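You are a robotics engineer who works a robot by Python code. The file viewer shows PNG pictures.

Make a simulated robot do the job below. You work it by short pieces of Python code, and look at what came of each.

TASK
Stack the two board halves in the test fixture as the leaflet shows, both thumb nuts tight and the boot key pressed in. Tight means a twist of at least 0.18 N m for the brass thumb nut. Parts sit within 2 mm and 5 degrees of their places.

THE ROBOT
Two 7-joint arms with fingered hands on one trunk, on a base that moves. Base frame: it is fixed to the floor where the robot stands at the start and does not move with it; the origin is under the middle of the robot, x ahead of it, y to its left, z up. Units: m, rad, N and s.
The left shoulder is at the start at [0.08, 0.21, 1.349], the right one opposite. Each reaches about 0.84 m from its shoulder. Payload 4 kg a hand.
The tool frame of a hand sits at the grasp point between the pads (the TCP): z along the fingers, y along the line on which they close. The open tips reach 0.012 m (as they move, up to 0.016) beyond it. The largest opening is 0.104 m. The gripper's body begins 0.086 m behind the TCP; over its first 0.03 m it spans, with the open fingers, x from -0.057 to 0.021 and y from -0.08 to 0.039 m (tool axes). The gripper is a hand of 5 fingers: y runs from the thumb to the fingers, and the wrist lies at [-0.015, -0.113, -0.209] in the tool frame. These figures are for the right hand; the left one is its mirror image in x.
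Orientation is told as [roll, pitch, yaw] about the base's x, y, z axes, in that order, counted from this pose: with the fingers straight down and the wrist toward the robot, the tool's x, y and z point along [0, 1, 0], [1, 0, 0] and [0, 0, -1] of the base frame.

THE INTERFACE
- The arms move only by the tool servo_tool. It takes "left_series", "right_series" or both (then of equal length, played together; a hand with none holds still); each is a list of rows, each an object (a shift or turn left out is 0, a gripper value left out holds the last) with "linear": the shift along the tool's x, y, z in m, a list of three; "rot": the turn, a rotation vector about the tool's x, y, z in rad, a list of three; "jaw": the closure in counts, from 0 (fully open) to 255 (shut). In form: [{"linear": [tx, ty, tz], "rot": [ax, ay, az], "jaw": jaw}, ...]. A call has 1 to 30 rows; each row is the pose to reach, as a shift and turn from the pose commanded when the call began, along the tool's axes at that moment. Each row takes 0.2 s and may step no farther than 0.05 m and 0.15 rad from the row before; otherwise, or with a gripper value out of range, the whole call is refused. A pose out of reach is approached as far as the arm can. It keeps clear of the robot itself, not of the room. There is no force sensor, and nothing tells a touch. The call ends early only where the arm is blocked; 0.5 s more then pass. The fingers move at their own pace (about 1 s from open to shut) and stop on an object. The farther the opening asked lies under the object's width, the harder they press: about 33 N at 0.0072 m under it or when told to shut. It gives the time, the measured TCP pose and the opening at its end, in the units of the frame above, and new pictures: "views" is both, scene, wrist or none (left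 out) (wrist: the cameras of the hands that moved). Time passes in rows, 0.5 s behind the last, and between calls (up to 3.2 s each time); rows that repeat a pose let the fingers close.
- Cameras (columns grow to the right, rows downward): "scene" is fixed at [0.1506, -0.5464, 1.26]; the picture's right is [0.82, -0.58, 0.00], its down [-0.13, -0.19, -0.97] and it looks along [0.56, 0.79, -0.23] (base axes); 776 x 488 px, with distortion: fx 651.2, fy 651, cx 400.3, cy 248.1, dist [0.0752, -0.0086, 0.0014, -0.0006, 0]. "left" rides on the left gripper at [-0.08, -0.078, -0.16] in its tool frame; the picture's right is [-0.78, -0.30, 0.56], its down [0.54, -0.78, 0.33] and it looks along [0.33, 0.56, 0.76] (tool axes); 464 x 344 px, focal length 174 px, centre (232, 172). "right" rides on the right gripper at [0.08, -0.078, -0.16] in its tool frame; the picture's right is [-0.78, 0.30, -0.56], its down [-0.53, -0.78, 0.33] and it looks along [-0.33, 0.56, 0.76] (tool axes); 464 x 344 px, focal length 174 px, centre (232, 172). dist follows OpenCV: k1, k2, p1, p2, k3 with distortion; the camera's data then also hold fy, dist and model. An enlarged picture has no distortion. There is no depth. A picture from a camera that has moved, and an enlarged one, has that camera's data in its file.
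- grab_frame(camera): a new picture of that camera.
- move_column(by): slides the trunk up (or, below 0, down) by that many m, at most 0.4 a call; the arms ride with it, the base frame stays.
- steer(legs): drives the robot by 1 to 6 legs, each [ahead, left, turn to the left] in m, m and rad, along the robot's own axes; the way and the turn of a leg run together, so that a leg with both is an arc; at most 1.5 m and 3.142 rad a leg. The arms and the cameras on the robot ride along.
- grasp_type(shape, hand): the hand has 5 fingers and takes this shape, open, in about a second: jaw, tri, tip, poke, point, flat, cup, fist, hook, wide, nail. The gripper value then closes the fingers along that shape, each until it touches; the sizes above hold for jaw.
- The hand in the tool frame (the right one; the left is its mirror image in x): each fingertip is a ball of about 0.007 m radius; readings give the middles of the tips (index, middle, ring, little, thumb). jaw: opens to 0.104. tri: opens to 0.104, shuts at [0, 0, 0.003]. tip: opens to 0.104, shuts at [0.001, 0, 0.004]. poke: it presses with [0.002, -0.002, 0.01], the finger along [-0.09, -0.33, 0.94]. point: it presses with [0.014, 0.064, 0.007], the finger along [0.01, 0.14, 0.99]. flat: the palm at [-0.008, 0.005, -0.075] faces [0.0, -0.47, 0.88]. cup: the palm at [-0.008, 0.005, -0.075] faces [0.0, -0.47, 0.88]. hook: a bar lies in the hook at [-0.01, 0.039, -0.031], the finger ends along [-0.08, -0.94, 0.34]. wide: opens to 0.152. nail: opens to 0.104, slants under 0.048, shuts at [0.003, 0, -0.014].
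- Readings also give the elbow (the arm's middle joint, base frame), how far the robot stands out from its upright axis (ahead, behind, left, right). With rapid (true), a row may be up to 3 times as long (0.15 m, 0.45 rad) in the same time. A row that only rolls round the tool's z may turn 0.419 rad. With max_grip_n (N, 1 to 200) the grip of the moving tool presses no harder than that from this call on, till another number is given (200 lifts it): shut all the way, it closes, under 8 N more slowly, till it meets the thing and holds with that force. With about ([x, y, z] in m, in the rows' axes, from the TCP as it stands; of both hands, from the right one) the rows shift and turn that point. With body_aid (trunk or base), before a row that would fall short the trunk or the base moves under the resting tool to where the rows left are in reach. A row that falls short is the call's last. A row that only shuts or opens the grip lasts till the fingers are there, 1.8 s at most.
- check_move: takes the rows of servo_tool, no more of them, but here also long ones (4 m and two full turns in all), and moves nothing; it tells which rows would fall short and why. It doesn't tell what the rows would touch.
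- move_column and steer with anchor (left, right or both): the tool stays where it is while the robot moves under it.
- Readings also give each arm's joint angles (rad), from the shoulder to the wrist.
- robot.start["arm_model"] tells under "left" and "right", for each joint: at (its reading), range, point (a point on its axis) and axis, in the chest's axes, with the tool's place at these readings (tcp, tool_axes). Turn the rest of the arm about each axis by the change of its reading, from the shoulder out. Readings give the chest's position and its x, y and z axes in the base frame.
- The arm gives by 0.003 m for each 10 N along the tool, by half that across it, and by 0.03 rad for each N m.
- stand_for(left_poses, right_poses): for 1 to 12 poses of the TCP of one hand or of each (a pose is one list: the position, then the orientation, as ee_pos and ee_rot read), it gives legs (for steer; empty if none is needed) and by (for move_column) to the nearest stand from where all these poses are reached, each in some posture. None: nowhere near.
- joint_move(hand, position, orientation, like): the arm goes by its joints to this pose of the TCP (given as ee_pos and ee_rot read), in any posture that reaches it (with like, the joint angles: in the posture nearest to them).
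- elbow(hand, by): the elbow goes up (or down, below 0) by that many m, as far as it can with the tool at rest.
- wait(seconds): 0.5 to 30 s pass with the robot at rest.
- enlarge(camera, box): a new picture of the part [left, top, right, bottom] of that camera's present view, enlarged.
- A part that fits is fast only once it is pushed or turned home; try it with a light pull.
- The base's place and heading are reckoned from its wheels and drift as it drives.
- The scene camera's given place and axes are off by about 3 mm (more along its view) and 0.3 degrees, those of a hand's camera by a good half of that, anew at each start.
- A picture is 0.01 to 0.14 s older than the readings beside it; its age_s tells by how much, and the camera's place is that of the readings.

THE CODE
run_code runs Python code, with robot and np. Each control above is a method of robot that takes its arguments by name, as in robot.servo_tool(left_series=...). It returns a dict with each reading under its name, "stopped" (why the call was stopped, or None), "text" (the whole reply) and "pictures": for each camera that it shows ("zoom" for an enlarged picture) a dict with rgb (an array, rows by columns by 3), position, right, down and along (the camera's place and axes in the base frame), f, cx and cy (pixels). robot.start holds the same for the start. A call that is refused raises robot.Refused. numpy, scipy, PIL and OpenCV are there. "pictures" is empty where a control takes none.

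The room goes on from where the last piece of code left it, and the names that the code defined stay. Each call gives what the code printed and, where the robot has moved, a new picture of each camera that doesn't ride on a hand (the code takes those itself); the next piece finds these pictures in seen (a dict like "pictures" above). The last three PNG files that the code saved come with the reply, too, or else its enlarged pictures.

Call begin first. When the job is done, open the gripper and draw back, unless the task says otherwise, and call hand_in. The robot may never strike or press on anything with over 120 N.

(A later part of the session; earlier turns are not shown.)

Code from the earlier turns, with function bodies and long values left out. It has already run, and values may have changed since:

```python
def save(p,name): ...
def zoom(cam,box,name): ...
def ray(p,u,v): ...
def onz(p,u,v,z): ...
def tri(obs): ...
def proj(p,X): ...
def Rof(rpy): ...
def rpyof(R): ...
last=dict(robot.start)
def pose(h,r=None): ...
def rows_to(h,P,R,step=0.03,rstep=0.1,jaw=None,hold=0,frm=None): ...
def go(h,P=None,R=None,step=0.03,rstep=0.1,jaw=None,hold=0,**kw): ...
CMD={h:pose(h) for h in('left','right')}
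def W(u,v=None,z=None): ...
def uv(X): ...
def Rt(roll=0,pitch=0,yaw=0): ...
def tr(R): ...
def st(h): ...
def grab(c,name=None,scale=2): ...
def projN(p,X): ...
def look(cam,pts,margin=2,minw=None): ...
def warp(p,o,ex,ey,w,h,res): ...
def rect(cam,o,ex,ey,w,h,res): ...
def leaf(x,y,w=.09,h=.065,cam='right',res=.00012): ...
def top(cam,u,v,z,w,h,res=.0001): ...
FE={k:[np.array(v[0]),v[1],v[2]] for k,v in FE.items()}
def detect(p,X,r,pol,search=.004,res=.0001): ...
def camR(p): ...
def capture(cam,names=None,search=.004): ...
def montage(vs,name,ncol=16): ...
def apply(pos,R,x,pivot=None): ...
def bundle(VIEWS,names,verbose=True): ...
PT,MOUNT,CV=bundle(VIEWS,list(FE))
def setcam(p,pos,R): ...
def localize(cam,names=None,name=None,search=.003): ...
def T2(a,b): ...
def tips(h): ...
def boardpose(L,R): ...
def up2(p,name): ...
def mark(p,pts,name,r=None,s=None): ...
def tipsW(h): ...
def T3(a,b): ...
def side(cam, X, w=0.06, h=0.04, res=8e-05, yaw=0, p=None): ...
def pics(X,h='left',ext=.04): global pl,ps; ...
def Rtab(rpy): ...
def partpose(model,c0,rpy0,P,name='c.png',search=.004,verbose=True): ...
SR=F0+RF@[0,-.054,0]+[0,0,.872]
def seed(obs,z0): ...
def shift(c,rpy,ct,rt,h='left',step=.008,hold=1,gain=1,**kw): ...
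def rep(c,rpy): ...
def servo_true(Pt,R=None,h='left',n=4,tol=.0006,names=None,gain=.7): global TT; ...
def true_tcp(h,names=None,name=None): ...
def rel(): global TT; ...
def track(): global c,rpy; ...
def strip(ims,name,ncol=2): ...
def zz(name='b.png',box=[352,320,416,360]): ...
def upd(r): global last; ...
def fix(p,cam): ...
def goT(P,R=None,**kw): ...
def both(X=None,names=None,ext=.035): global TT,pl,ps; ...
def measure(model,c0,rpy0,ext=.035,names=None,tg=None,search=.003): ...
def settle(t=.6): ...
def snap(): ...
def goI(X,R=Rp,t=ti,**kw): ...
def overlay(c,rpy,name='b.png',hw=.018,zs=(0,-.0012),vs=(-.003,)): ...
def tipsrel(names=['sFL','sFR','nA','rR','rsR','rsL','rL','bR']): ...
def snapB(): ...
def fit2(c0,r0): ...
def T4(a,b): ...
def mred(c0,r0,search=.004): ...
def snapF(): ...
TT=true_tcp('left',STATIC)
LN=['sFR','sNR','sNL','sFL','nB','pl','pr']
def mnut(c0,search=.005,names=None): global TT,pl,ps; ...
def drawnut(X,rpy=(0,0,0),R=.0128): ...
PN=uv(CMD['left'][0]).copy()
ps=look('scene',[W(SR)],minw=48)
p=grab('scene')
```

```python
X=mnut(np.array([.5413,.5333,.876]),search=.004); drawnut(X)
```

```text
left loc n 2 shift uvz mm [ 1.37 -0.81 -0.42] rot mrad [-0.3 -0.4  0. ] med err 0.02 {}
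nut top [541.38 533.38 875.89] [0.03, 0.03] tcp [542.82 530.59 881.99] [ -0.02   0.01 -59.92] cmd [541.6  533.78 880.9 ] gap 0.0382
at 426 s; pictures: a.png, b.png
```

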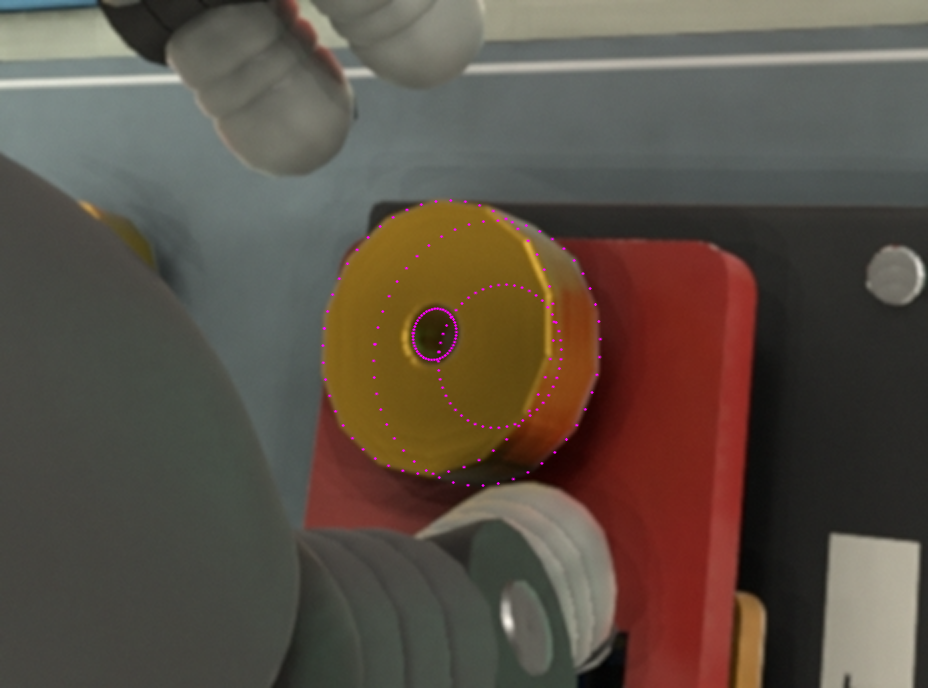

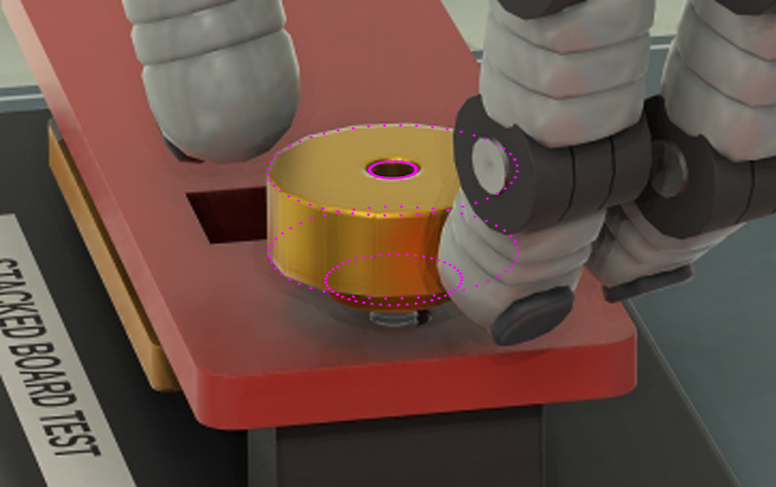

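```python
SW={}
ims=[]
for y in(-60,-30,0,30,60,90,110):
    go('left',W(PN),Rt(0,0,y),rstep=.14); settle()
    try:
        T=true_tcp('left',LN)
        SW[y]=(uv(T[0])-PN, tr(T[1]))
        print(y,(SW[y][0]*1000).round(2),SW[y][1].round(2),'read',((uv(pose('left')[0])-PN)*1000).round(2),last['left_joint angles'],last['stands out'])
    except Exception as e: print(y,'err',e)
    ims.append(look('left',[W([.5413+a,.5333+b,.872]) for a in(-.025,.025) for b in(-.025,.025)])['rgb'])
strip(ims,'a.png',3)
```

```text
left loc n 2 shift uvz mm [ 1.39 -0.81 -0.41] rot mrad [-0.3 -0.4 -0. ] med err 0.02 {}
-60 [ 1.24 -3.2   1.11] [ -0.02   0.01 -59.93] read [-1.1  -1.73  0.4 ] [0.36, 0.047, -0.033, 1.602, 0.634, -1.513, -1.365] [0.486, 0.27, 0.362, 0.287]
left loc n 3 shift uvz mm [ 2.73 -0.02  1.02] rot mrad [-0.8 -1.1  0.5] med err 0.02 {}
-30 [ 1.53 -2.35  0.51] [  0.18  -0.02 -29.91] read [ 0.48 -2.16  0.4 ] [0.33, -0.141, -0.077, 1.768, 0.461, -1.171, -0.86] [0.486, 0.27, 0.322, 0.288]
left loc n 3 shift uvz mm [ 1.87 -0.36 -0.27] rot mrad [-0.6 -0.3 -0.7] med err 0.02 {}
0 [ 0.57 -1.74  0.95] [ 0.07 -0.14 -0.05] read [-0.52 -2.36  0.3 ] [0.337, -0.255, -0.251, 1.843, 0.007, -0.951, -0.117] [0.486, 0.27, 0.292, 0.288]
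left loc n 4 shift uvz mm [-0.73 -0.08 -0.45] rot mrad [-0.1  0.4  0.2] med err 0.06 {}
30 [ 0.36 -2.    0.72] [-0.    0.18 29.87] read [ 0.69 -2.4  -0.4 ] [0.433, -0.232, -0.553, 1.801, -0.527, -1.091, 0.723] [0.486, 0.27, 0.296, 0.288]
left loc n 3 shift uvz mm [-1.19 -0.72 -0.1 ] rot mrad [-0.   1.1 -0.8] med err 0.04 {}
60 [-0.89 -1.93  0.9 ] [-0.03 -0.41 59.7 ] read [ 0.31 -2.01 -0.3 ] [0.405, -0.035, -0.773, 1.663, -0.67, -1.525, 1.405] [0.486, 0.27, 0.295, 0.288]
left loc n 3 shift uvz mm [-0.47 -0.71  0.53] rot mrad [ 0.5 -0.1 -0.6] med err 0.02 {'sFR': 0.41}
90 [-0.66 -2.17  0.32] [ 0.26  0.18 90.16] read [ 0.89 -2.1  -0.6 ] [0.239, 0.232, -0.764, 1.459, -0.428, -1.925, 1.97] [0.486, 0.27, 0.301, 0.288]
left loc n 4 shift uvz mm [-1.28 -1.21  0.33] rot mrad [ 0.1 -0.9 -1.1] med err 0.06 {}
110 [-1.41 -2.6   0.84] [ -0.19   0.16 109.87] read [ 0.6  -1.67  0.  ] [-0.295, 0.293, -0.061, 1.328, -0.513, -2.011, 2.143] [0.486, 0.27, 0.29, 0.288]
at 438 s; pictures: scene, a.png
```

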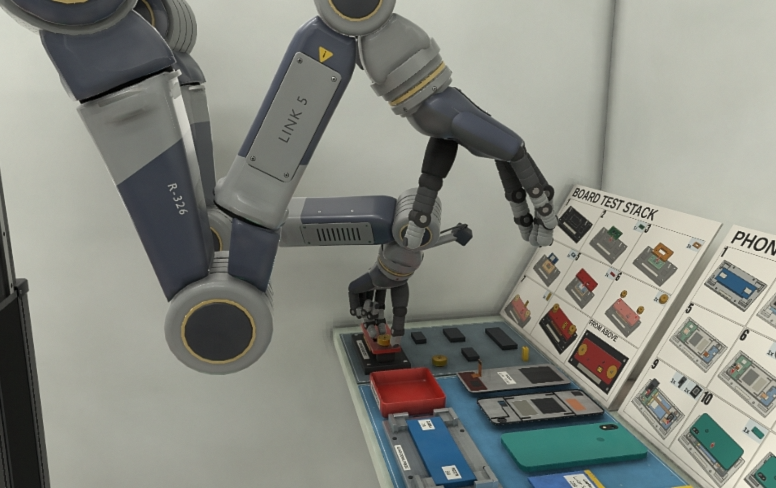

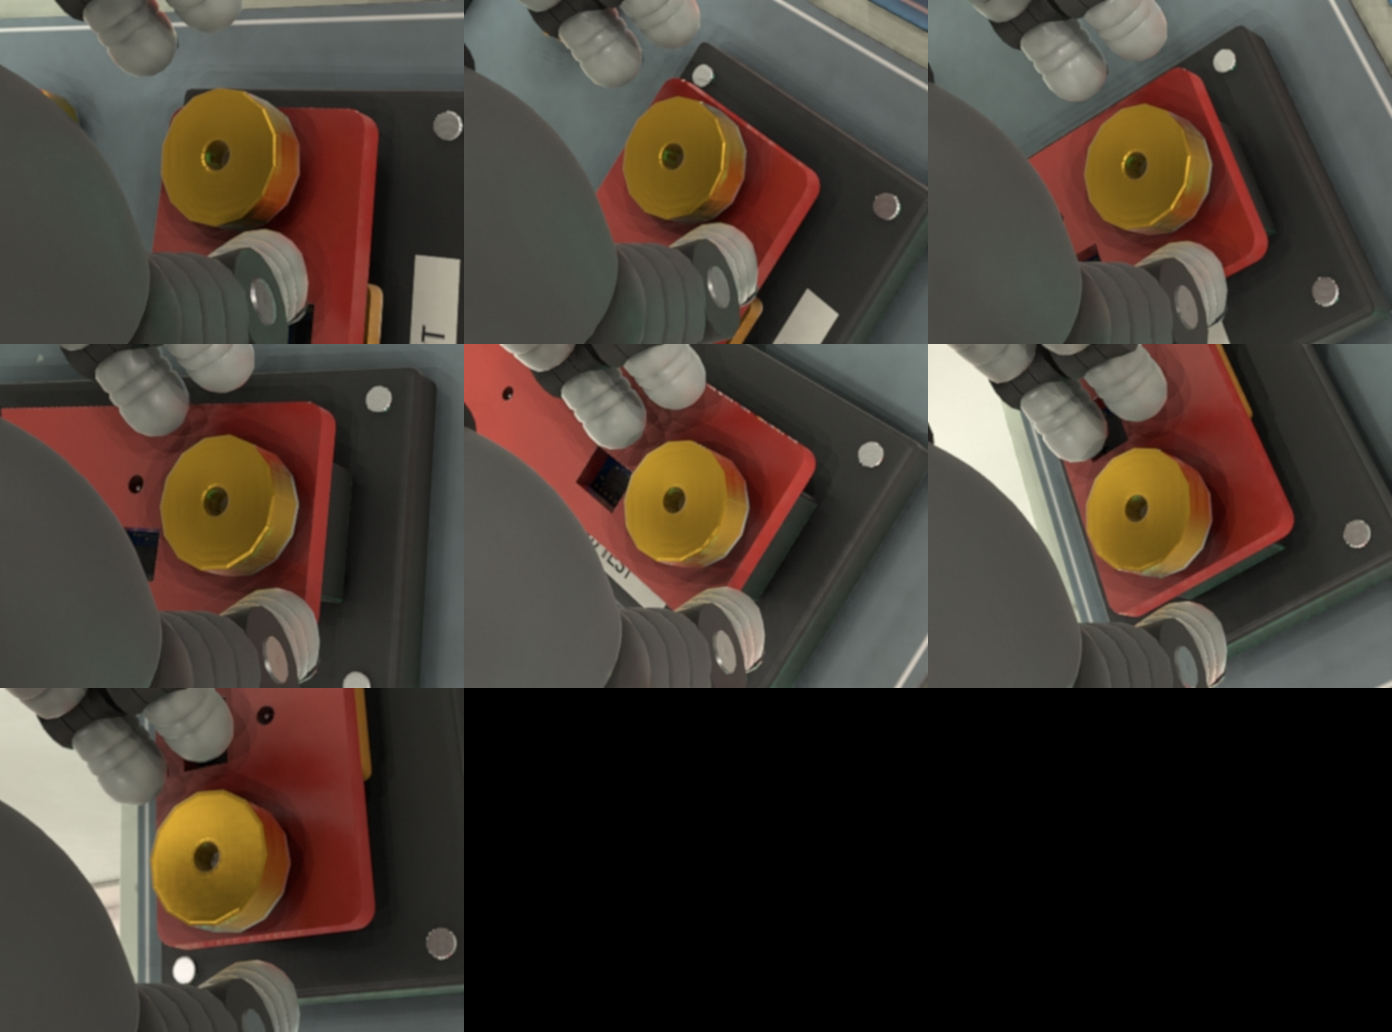

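```python
STUD={'R':np.array([.54135,.53335]),'L':np.array([.5416,.6413])}
def offy(y): return np.array([.0005-.000017*y,-.0021-(.0008*max(0,(-y-20)/40)),.0008])
def at(s,y,z,**kw):
    return go('left',W(np.r_[STUD[s],z]-offy(y)),Rt(0,0,y),**kw)
def nutz(s,z0):
    p=look('scene',[W(np.r_[STUD[s],z0-.008])],minw=48)
    Y,sc,t=detect(p,np.r_[STUD[s],z0],.0024,-1,.004)
    q=projN(p,W(Y))
    zs=np.arange(z0-.006,z0+.006,.00002)
    Q=projN(p,np.array([W(np.r_[STUD[s],z]) for z in zs]))
    d=np.linalg.norm(Q-q,axis=1); i=d.argmin()
    return zs[i],d[i],p
at('R',100,.8765,step=.002,rstep=.1); settle()
T=true_tcp('left',LN); print((uv(T[0])*1000).round(2))
z,d,p=nutz('R',.8759); print(z,d); save(p,'b.png')
go('left',jaw=255,max_grip_n=7.5); settle(); print(tips('left'))
both([.5413,.5333,.872])
```

```text
left loc n 2 shift uvz mm [-2.02 -1.1   0.29] rot mrad [-1.1  0.7  0. ] med err 0.05 {}
[541.53 533.96 876.78]
0.8757800000000059 0.8761703178572766
[[ -9.5  14.9   4.3]
 [  8.   15.5   4.2]
 [ 25.   -7.2 -61.8]
 [ 36.4  -7.5 -67.4]
 [  0.1 -18.4   2.7]]
left loc n 4 shift uvz mm [-0.99 -0.37 -0.64] rot mrad [-1.2 -0.9  1.5] med err 0.11 {'pr': 1.38}
tcp true [541.31 534.08 876.39] [ 0.07  0.17 99.9 ] cmd [542.55 535.45 875.7 ] gap 0.017
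at 442 s; pictures: scene, a.png, b.png
```

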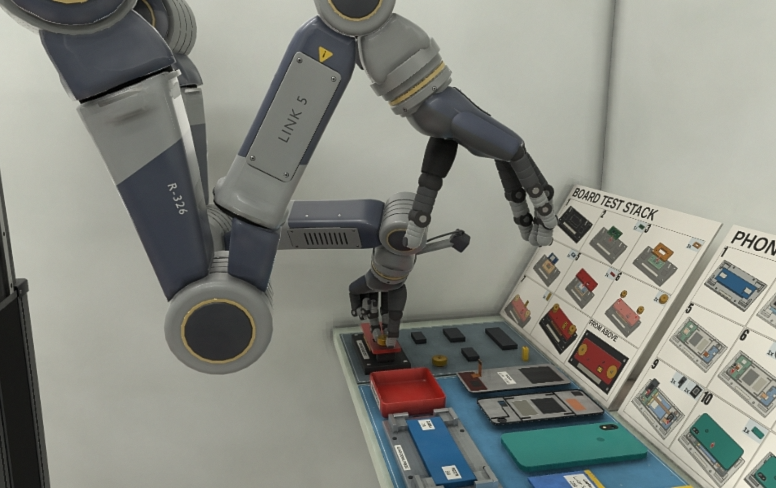

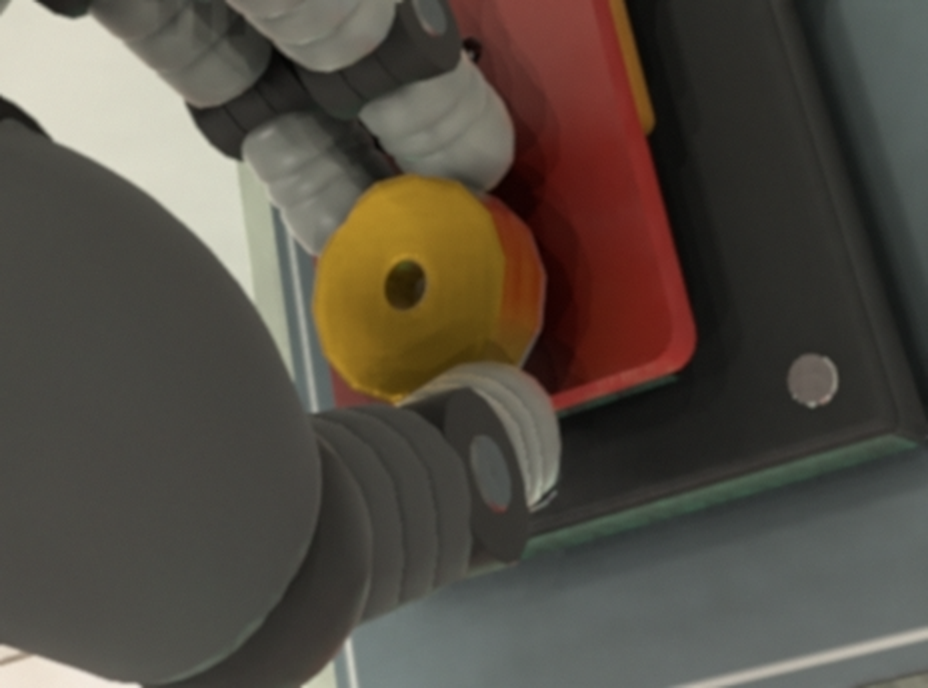

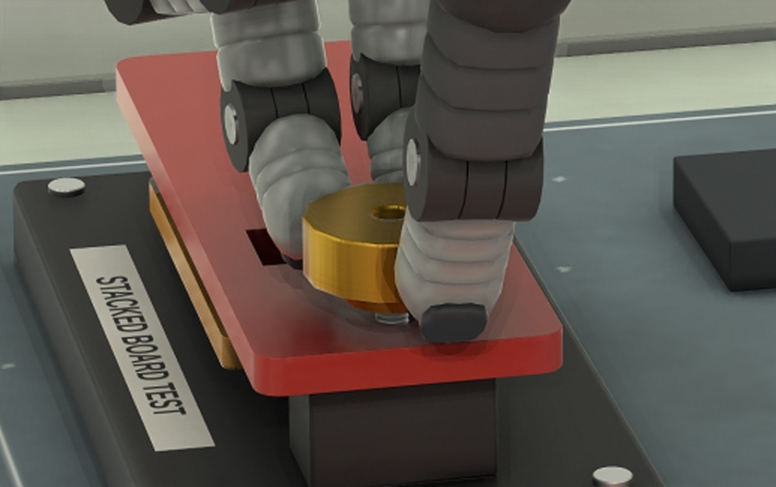

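```python
def hand_im(s): return look('left',[W(np.r_[STUD[s]+[a,b],.872]) for a in(-.02,.02) for b in(-.02,.02)])['rgb']
ims=[hand_im('R')]
for y,z in((65,.8762),(30,.876),(-5,.8758),(-40,.8756)):
    at('R',y,z,rstep=.12); settle(.5); ims.append(hand_im('R')); print(y,tr(pose('left')[1]).round(1),tips('left')[[0,1,4]].ravel())
go('left',jaw=160,hold=1); settle(.5); ims.append(hand_im('R'))
strip(ims,'a.png',3)
z,d,p=nutz('R',.8755); print(z,d); save(p,'b.png')
```

```text
65 [-0.1  0.1 65.2] [ -8.2  15.1   3.9   8.3  14.8   4.6   0.1 -18.4   2.7]
30 [-0.2 -0.2 30.3] [ -9.5  15.9   4.6   8.3  14.8   4.6   0.8 -17.6   2.8]
-5 [-0.1  0.  -5.1] [ -9.   15.1   4.2   8.3  14.8   4.6   0.8 -17.6   2.8]
-40 [  0.1  -0.1 -40.1] [ -9.   15.1   4.2   8.3  14.8   4.6   0.4 -17.5   3.1]
0.875600000000006 0.19683655214871584
at 452 s; pictures: scene, a.png, b.png
```

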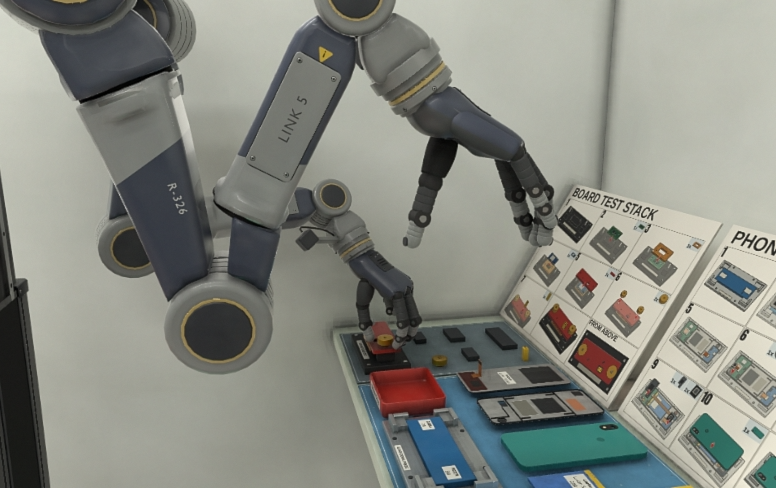

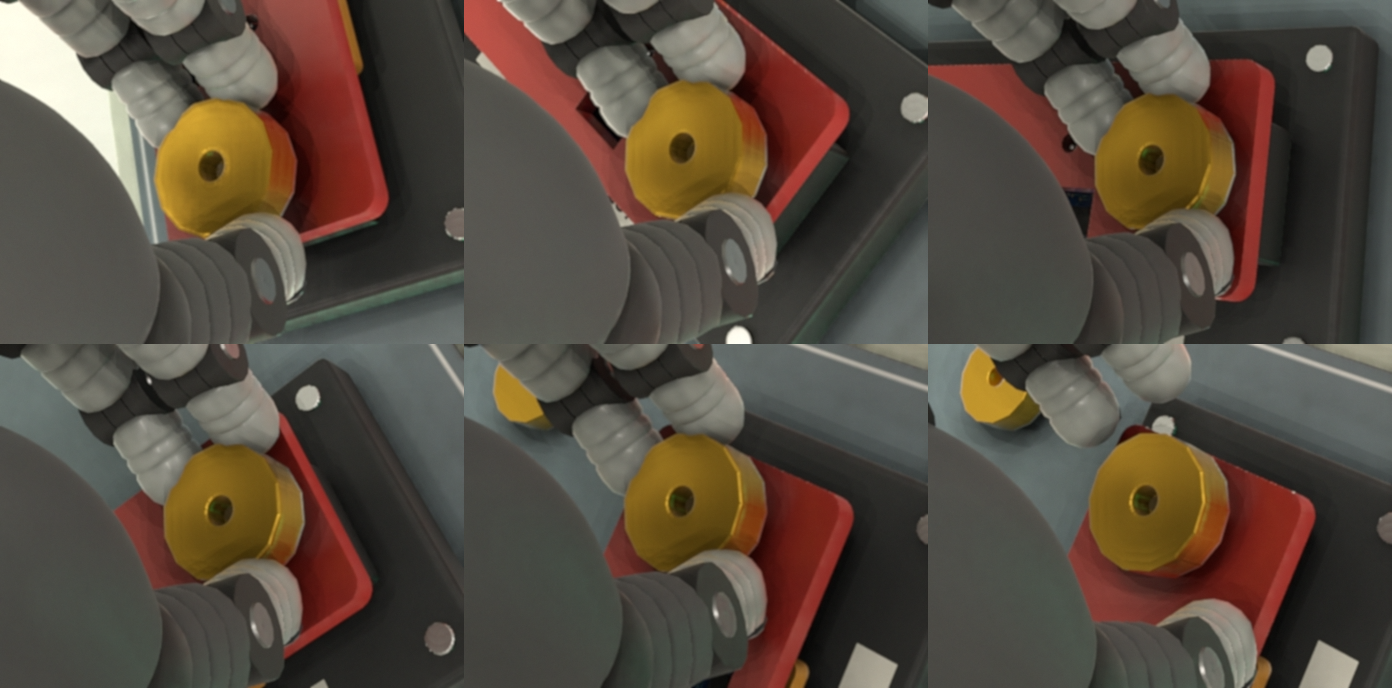

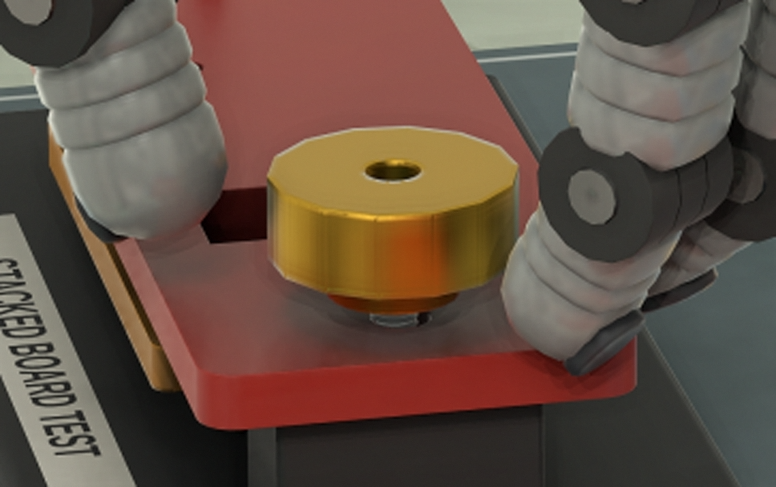

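```python
NZ={'R':.8756}
def stroke(s,y0=100,y1=-40,N=7.5):
    z=max(NZ[s]+.0005,.8738)
    r=at(s,y0,z,rstep=.14,jaw=160)
    if r.get('stopped'): raise Exception('stopped')
    go('left',jaw=255,max_grip_n=N); settle(.5); t0=tips('left')[[0,1,4]]; a=hand_im(s)
    r=at(s,y1,max(z-.0004,.8738),rstep=.12)
    if r.get('stopped'): raise Exception('stopped')
    settle(.5); t1=tips('left')[[0,1,4]]; yy=tr(pose('left')[1])[2]; b=hand_im(s)
    go('left',jaw=160,hold=1); settle(.5)
    zn,d,p=nutz(s,NZ[s]-.0003); NZ[s]=zn
    print('nut z %.2f (%.2f px) yaw %.1f'%(zn*1000,d,yy),t0.ravel(),t1.ravel())
    return a,b,p
ims=[]
for i in range(4):
    a,b,p=stroke('R'); ims+=[a,b]
strip(ims,'a.png',4); save(p,'b.png')
```

```text
nut z 875.32 (0.05 px) yaw -39.7 [ -8.7  15.1   4.2   8.2  15.7   4.3   0.  -17.9   3.3] [ -8.7  15.1   4.2   9.6  15.3   3.    0.1 -18.3   3.2]
nut z 875.04 (0.11 px) yaw -39.9 [ -9.1  14.6   3.8   9.1  17.    4.2  -0.5 -16.7   3.8] [ -9.1  14.6   3.8   9.3  15.2   3.4  -0.4 -16.9   2.6]
nut z 874.72 (0.11 px) yaw -40.0 [ -8.6  13.7   5.2   9.2  16.9   4.3   0.2 -17.3   2.8] [ -9.4  13.6   3.    8.1  16.7   4.    0.2 -18.4   1.6]
nut z 874.42 (0.25 px) yaw -40.1 [ -8.   15.3   4.3   8.9  16.9   4.    0.1 -16.8   2.9] [ -9.1  16.1   4.1   7.9  17.2   4.5   1.1 -16.9   3. ]
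at 505 s; pictures: scene, a.png, b.png
```

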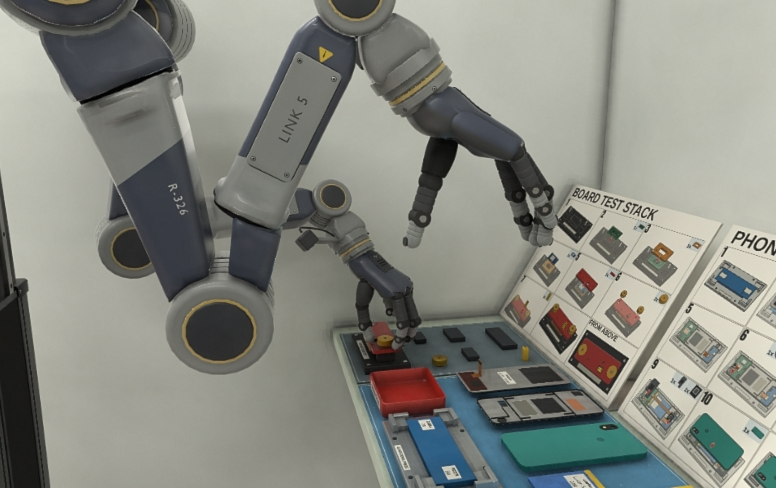

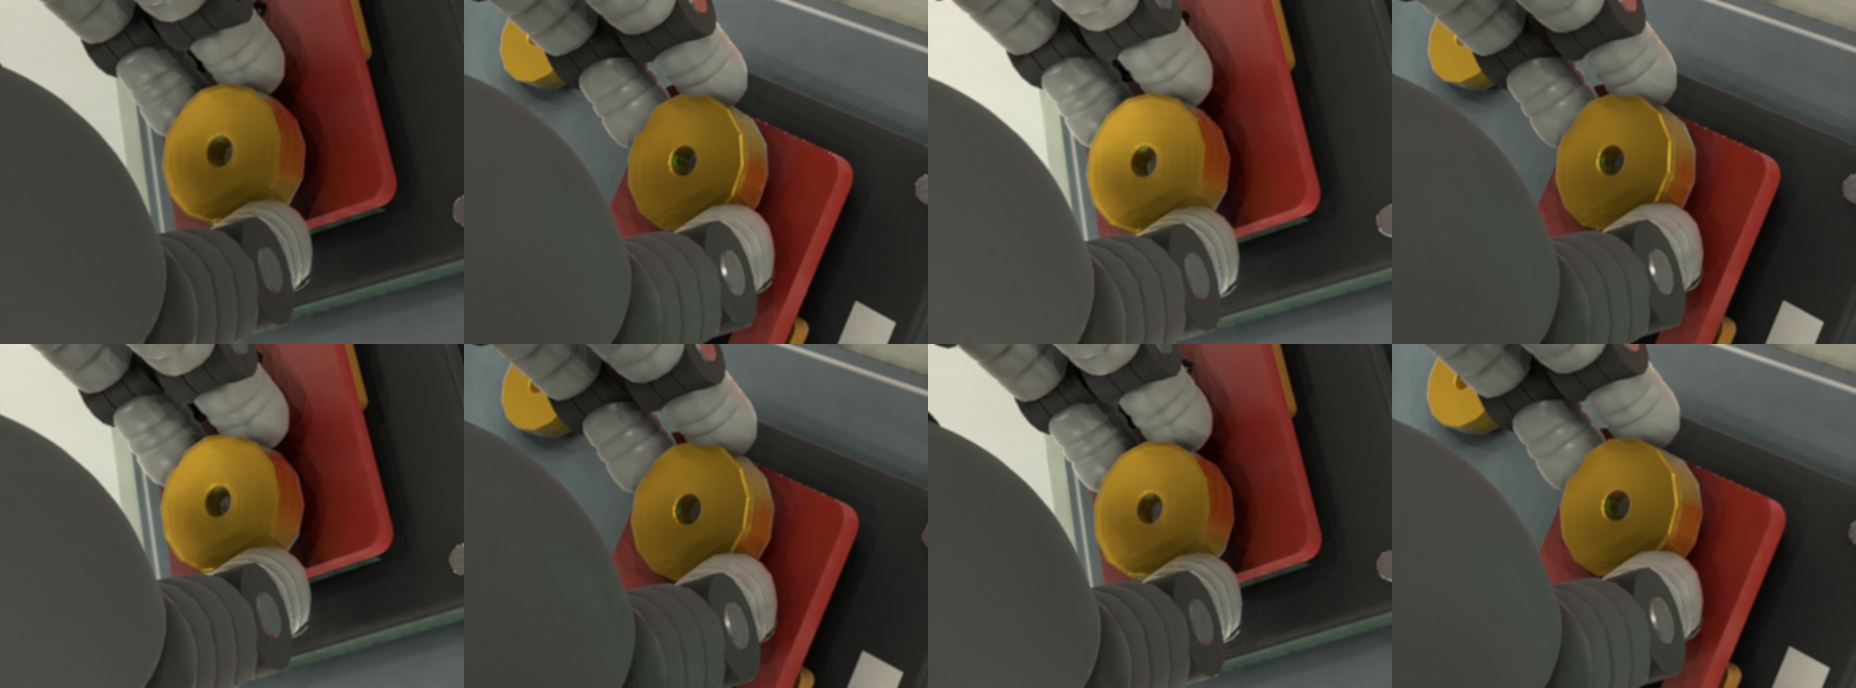

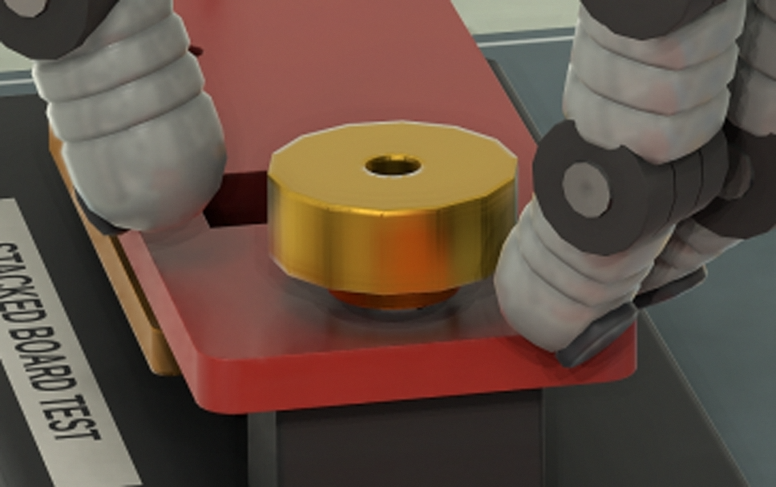

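```python
ims=[]
for i in range(5):
    a,b,p=stroke('R'); ims+=[a,b]
    if NZ['R']<.8729: break
strip(ims[-8:],'a.png',4); save(p,'b.png')
```

```text
nut z 874.12 (0.10 px) yaw -40.0 [ -9.   15.1   3.6   8.8  16.1   3.9   0.5 -17.7   3.1] [ -8.8  13.2   4.6   8.8  16.1   3.9   0.8 -17.5   2.7]
nut z 873.82 (0.29 px) yaw -40.0 [ -9.   15.9   4.    8.6  16.4   3.8   0.  -17.    2.5] [ -9.   15.9   4.    9.7  15.8   4.2  -0.6 -18.4   3.1]
nut z 873.52 (0.15 px) yaw -39.8 [ -8.   14.9   4.    8.   15.8   2.8  -0.6 -18.4   2.1] [ -8.5  13.9   4.    8.9  16.1   3.6   0.1 -18.6   2.8]
nut z 873.24 (0.30 px) yaw -39.7 [ -7.7  16.2   4.5   7.7  16.9   4.5   0.2 -18.5   3. ] [ -8.1  14.7   4.3   9.3  16.4   4.1   1.3 -17.5   3.2]
nut z 873.00 (0.90 px) yaw -40.1 [ -9.3  15.8   4.1   8.9  17.    4.2   0.3 -17.8   3.3] [ -9.2  14.8   3.6   9.1  17.9   3.1   0.3 -17.8   3.3]
at 574 s; pictures: scene, a.png, b.png
```

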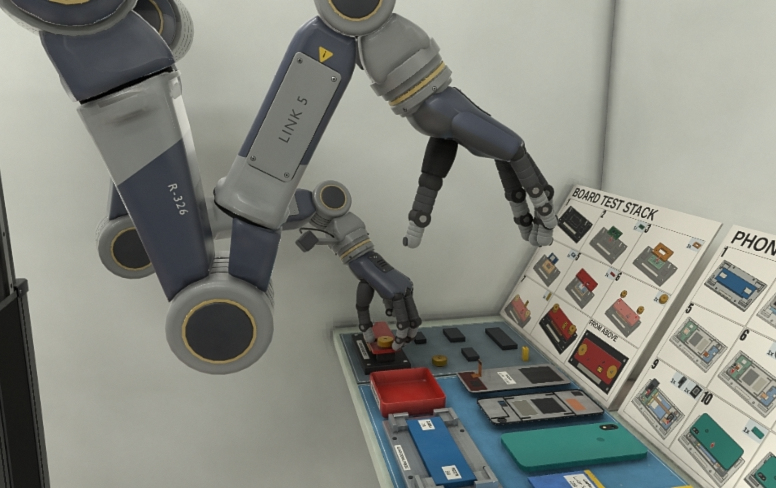

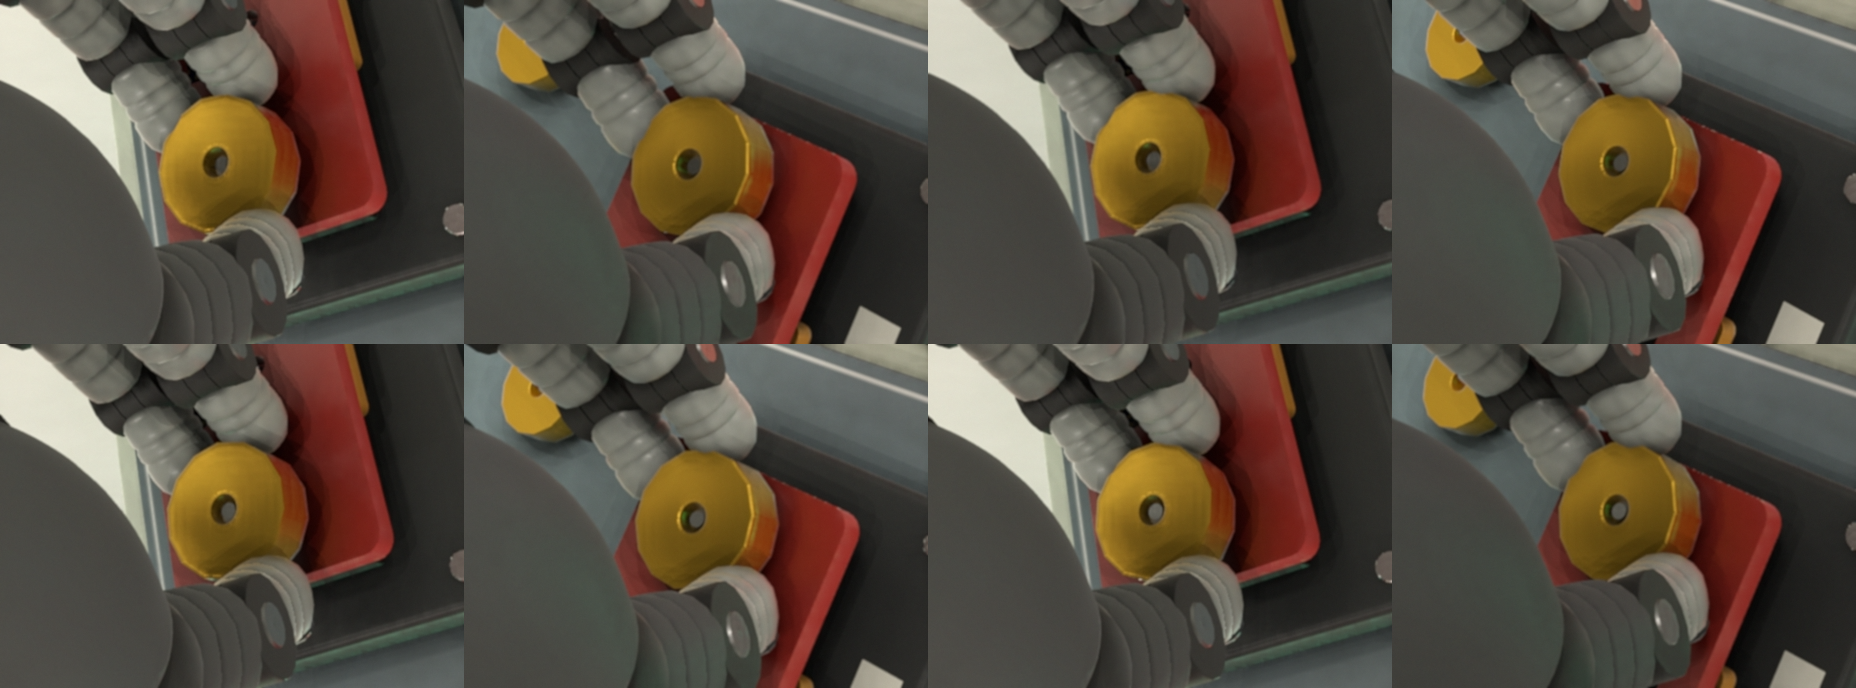

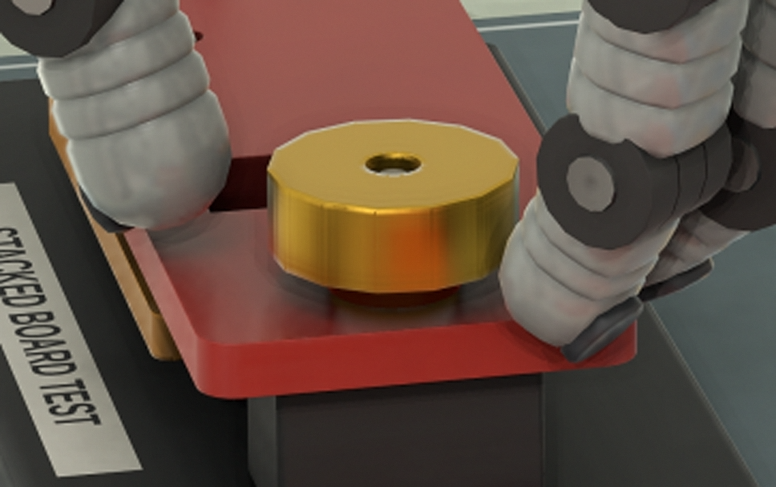

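```python
at('R',-40,.91,step=.015)
nB=np.array(PT['nB']); print(nB)
if nB[0]>1: nB=nB/1000
go('left',W(np.r_[nB[:2],.91]-offy(45)),Rt(0,0,45),step=.02,rstep=.12)
go('left',W(np.r_[nB[:2],.855]-offy(45)),step=.012); settle()
print(LN, list(FE.keys()))
both(np.r_[nB[:2],.832],names=LN+['rR'] if False else LN)
```

```text
[0.6305 0.5242 0.8356]
['sFR', 'sNR', 'sNL', 'sFL', 'nB', 'pl', 'pr'] ['sFL', 'sFR', 'sNL', 'sNR', 'oL', 'oR', 'gL', 'gR', 'bL', 'bR', 'rsR', 'rR', 'rL', 'rsL', 'nA', 'nB', 'pl', 'pr']
left loc n 4 shift uvz mm [-0.21 -0.69  0.62] rot mrad [ 0.9  0.8 -0.3] med err 0.07 {'pr': 0.29}
tcp true [629.64 525.1  854.71] [ 0.11  0.11 45.07] cmd [630.79 526.33 854.2 ] gap 0.0382
at 580 s; pictures: scene, a.png, b.png
```

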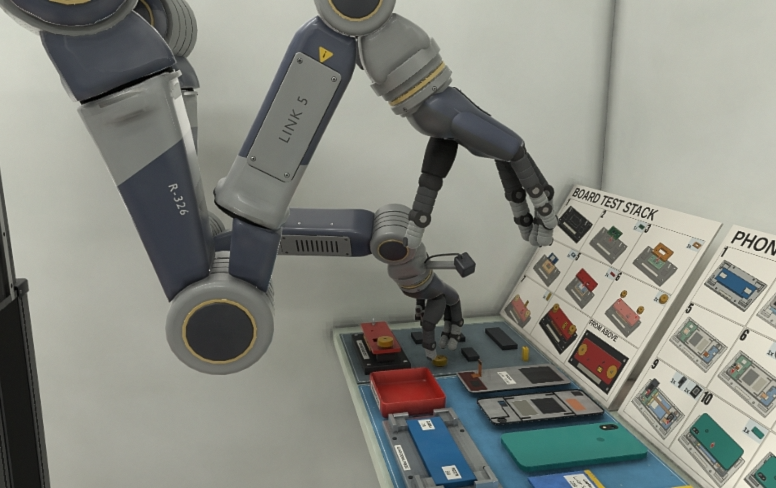

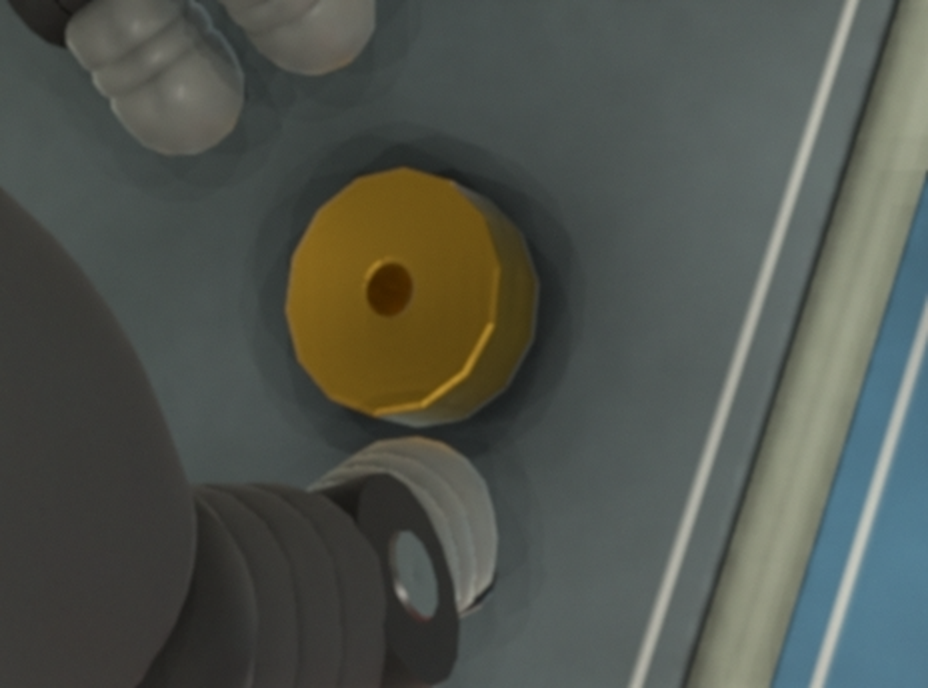

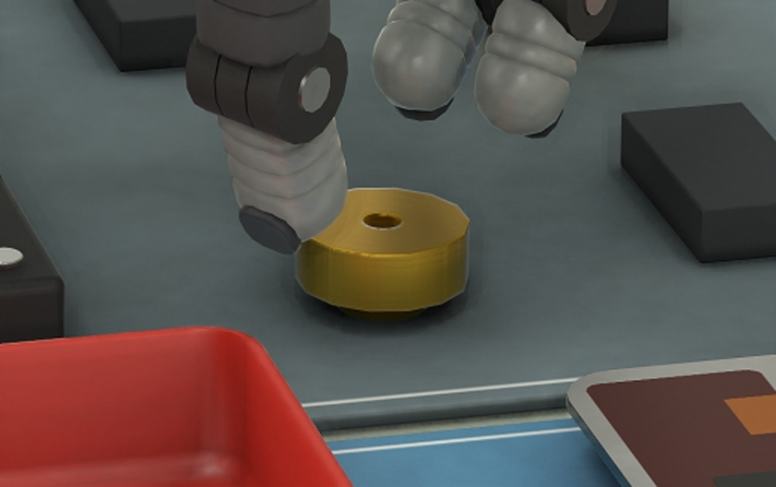

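```python
c=uv(CMD['left'][0]); e=np.r_[nB[:2],.8366]-uv(TT[0]); print(e*1000)
go('left',W(c+[e[0],e[1],0]),step=.002)
go('left',W(c+e),step=.004); settle()
go('left',jaw=255,max_grip_n=7.5); settle(); print(tips('left'))
a=look('scene',[W(np.r_[nB[:2],.832])],minw=70)
go('left',W(c+e+[0,0,.02]),step=.005); settle()
LN=['sFR','sNR','sNL','sFL','pl','pr']
X=mnut(np.r_[nB[:2],.856]); drawnut(X); save(a,'c.png')
```

```text
[  0.8849  -0.8721 -18.1124]
[[ -9.   13.3   2.8]
 [  8.1  16.9   4.4]
 [ 25.1  -7.2 -62.3]
 [ 36.2  -6.7 -67.3]
 [ -0.6 -17.1   3.1]]
left loc n 3 shift uvz mm [-0.28 -0.3   0.37] rot mrad [ 1.1 -0.3  0.5] med err 0.12 {}
nut top [629.   524.2  858.07] [0.05, 0.05] tcp [630.89 524.3  856.63] [ 0.1   0.1  45.23] cmd [631.68 525.46 856.09] gap 0.0181
at 586 s; pictures: scene, a.png, b.png, c.png
```

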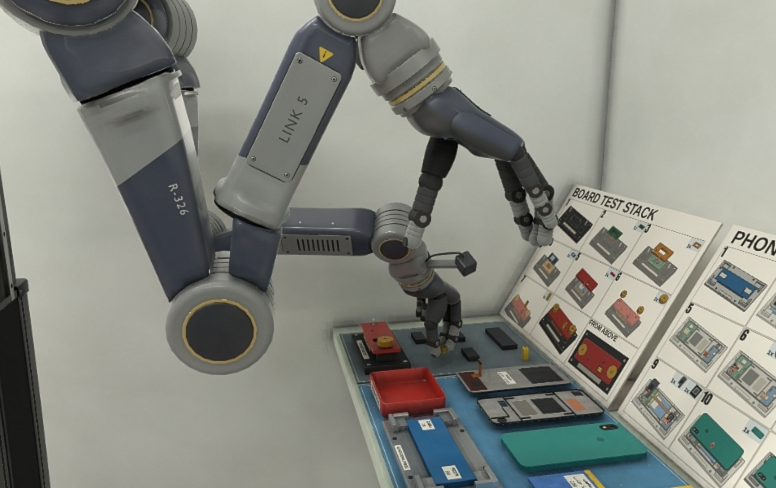

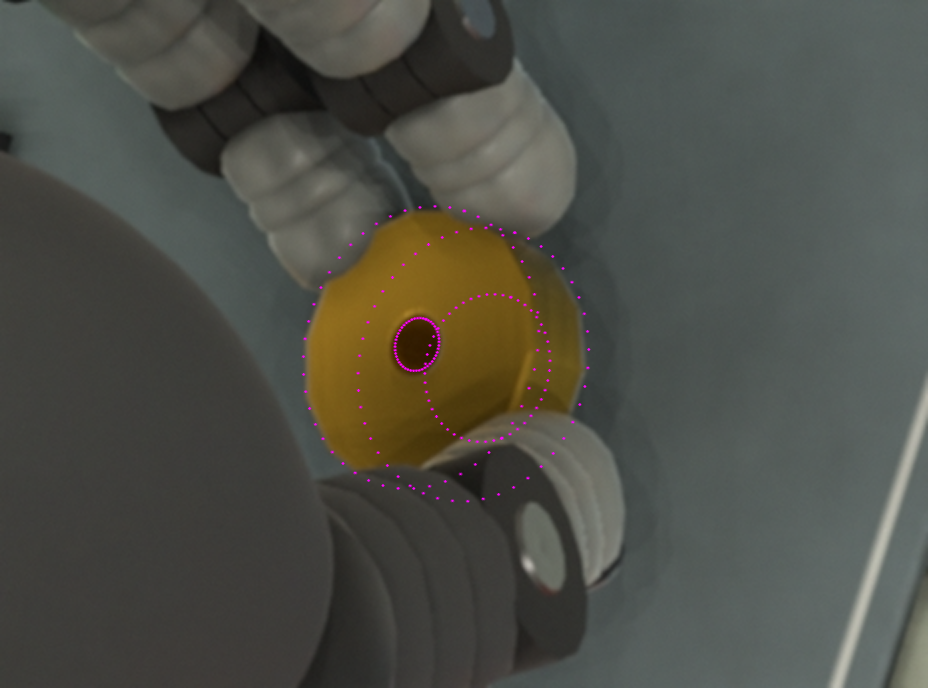

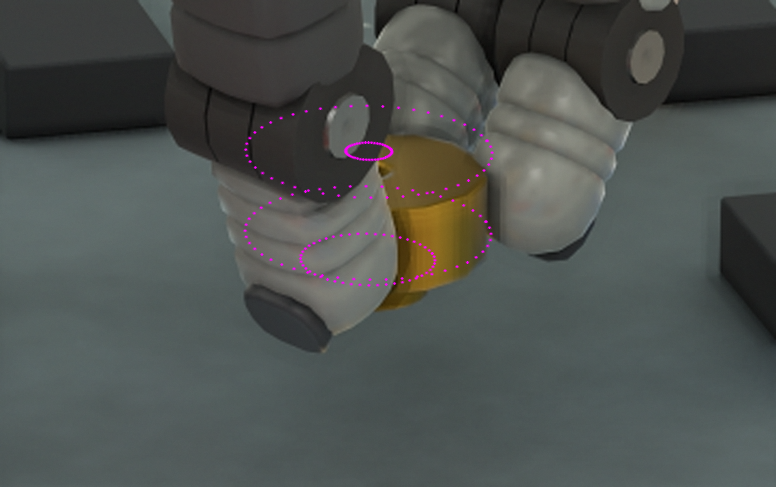

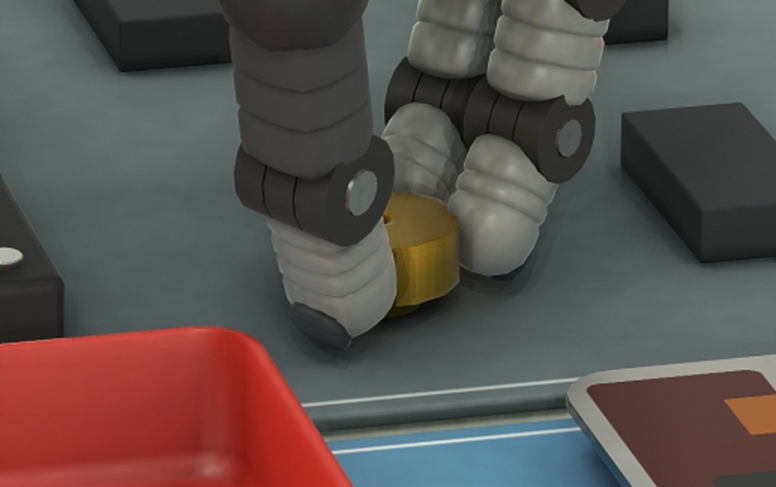

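```python
c=uv(CMD['left'][0])
go('left',W([c[0],c[1],.903]),step=.008)
at('L',10,.903,step=.012,rstep=.06)
at('L',10,.890,step=.005); settle()
X=mnut(np.r_[STUD['L'],.889]); drawnut(X); print(last['stands out'])
```

```text
left loc n 4 shift uvz mm [ 0.63  0.72 -1.41] rot mrad [ 0.4 -0.4 -2.1] med err 0.05 {}
nut top [540.34 645.2  888.88] [0.09, 0.09] tcp [541.3  642.5  889.74] [-0.06  0.08 10.11] cmd [541.27 643.4  889.2 ] gap 0.018
[0.486, 0.27, 0.374, 0.287]
at 593 s; pictures: scene, a.png, b.png
```

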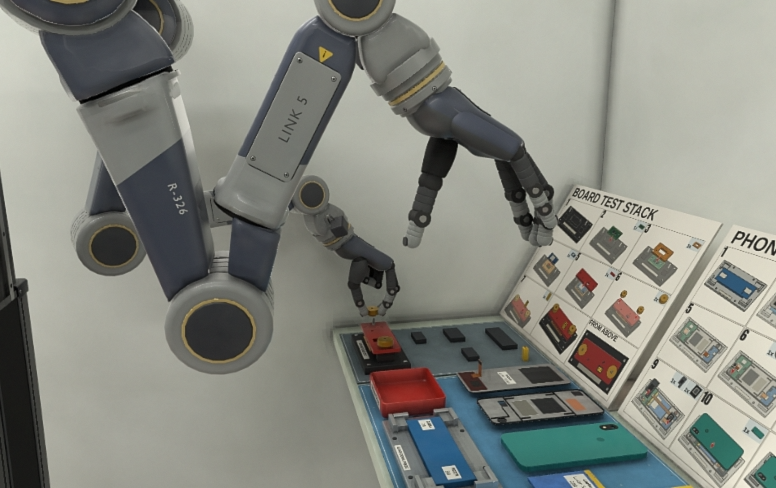

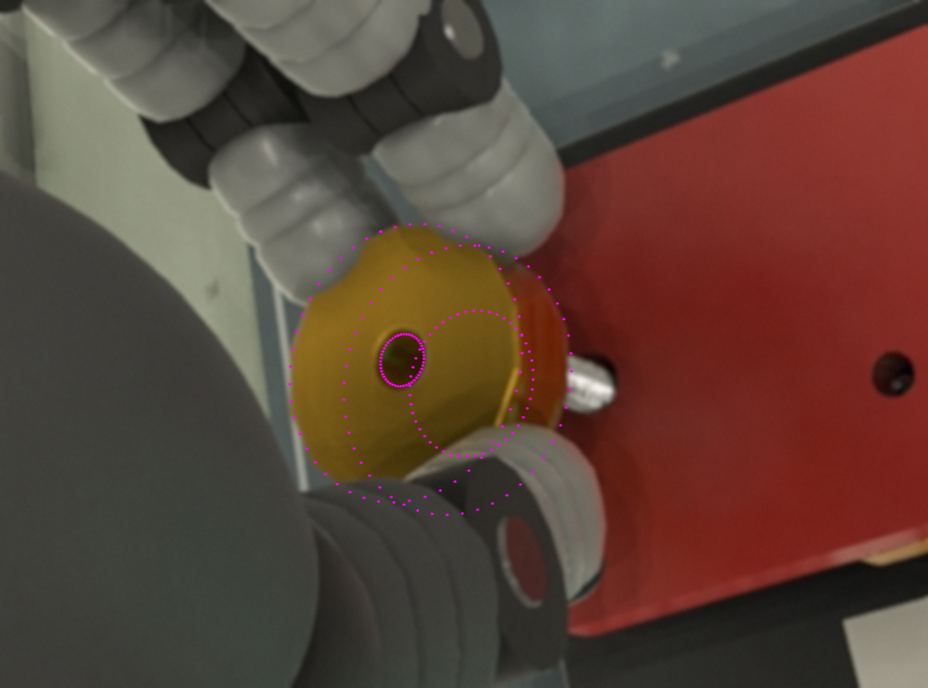

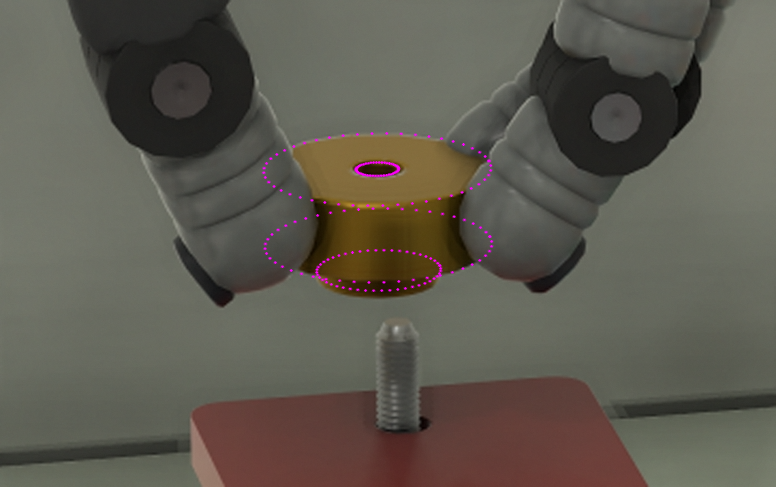

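```python
c=uv(CMD['left'][0]); e=np.r_[STUD['L'],.8862]-X
go('left',W(c+[e[0],e[1],0]),step=.002); go('left',W(c+e),step=.002); settle()
X=mnut(np.r_[STUD['L'],.8862]); drawnut(X)
```

```text
left loc n 4 shift uvz mm [ 0.45 -0.54 -0.51] rot mrad [-1.2 -0.5 -0.5] med err 0.05 {}
nut top [541.79 641.34 886.29] [0.08, 0.08] tcp [542.72 638.62 887.17] [-0.03  0.05 10.12] cmd [542.53 639.5  886.52] gap 0.018
at 595 s; pictures: scene, a.png, b.png
```

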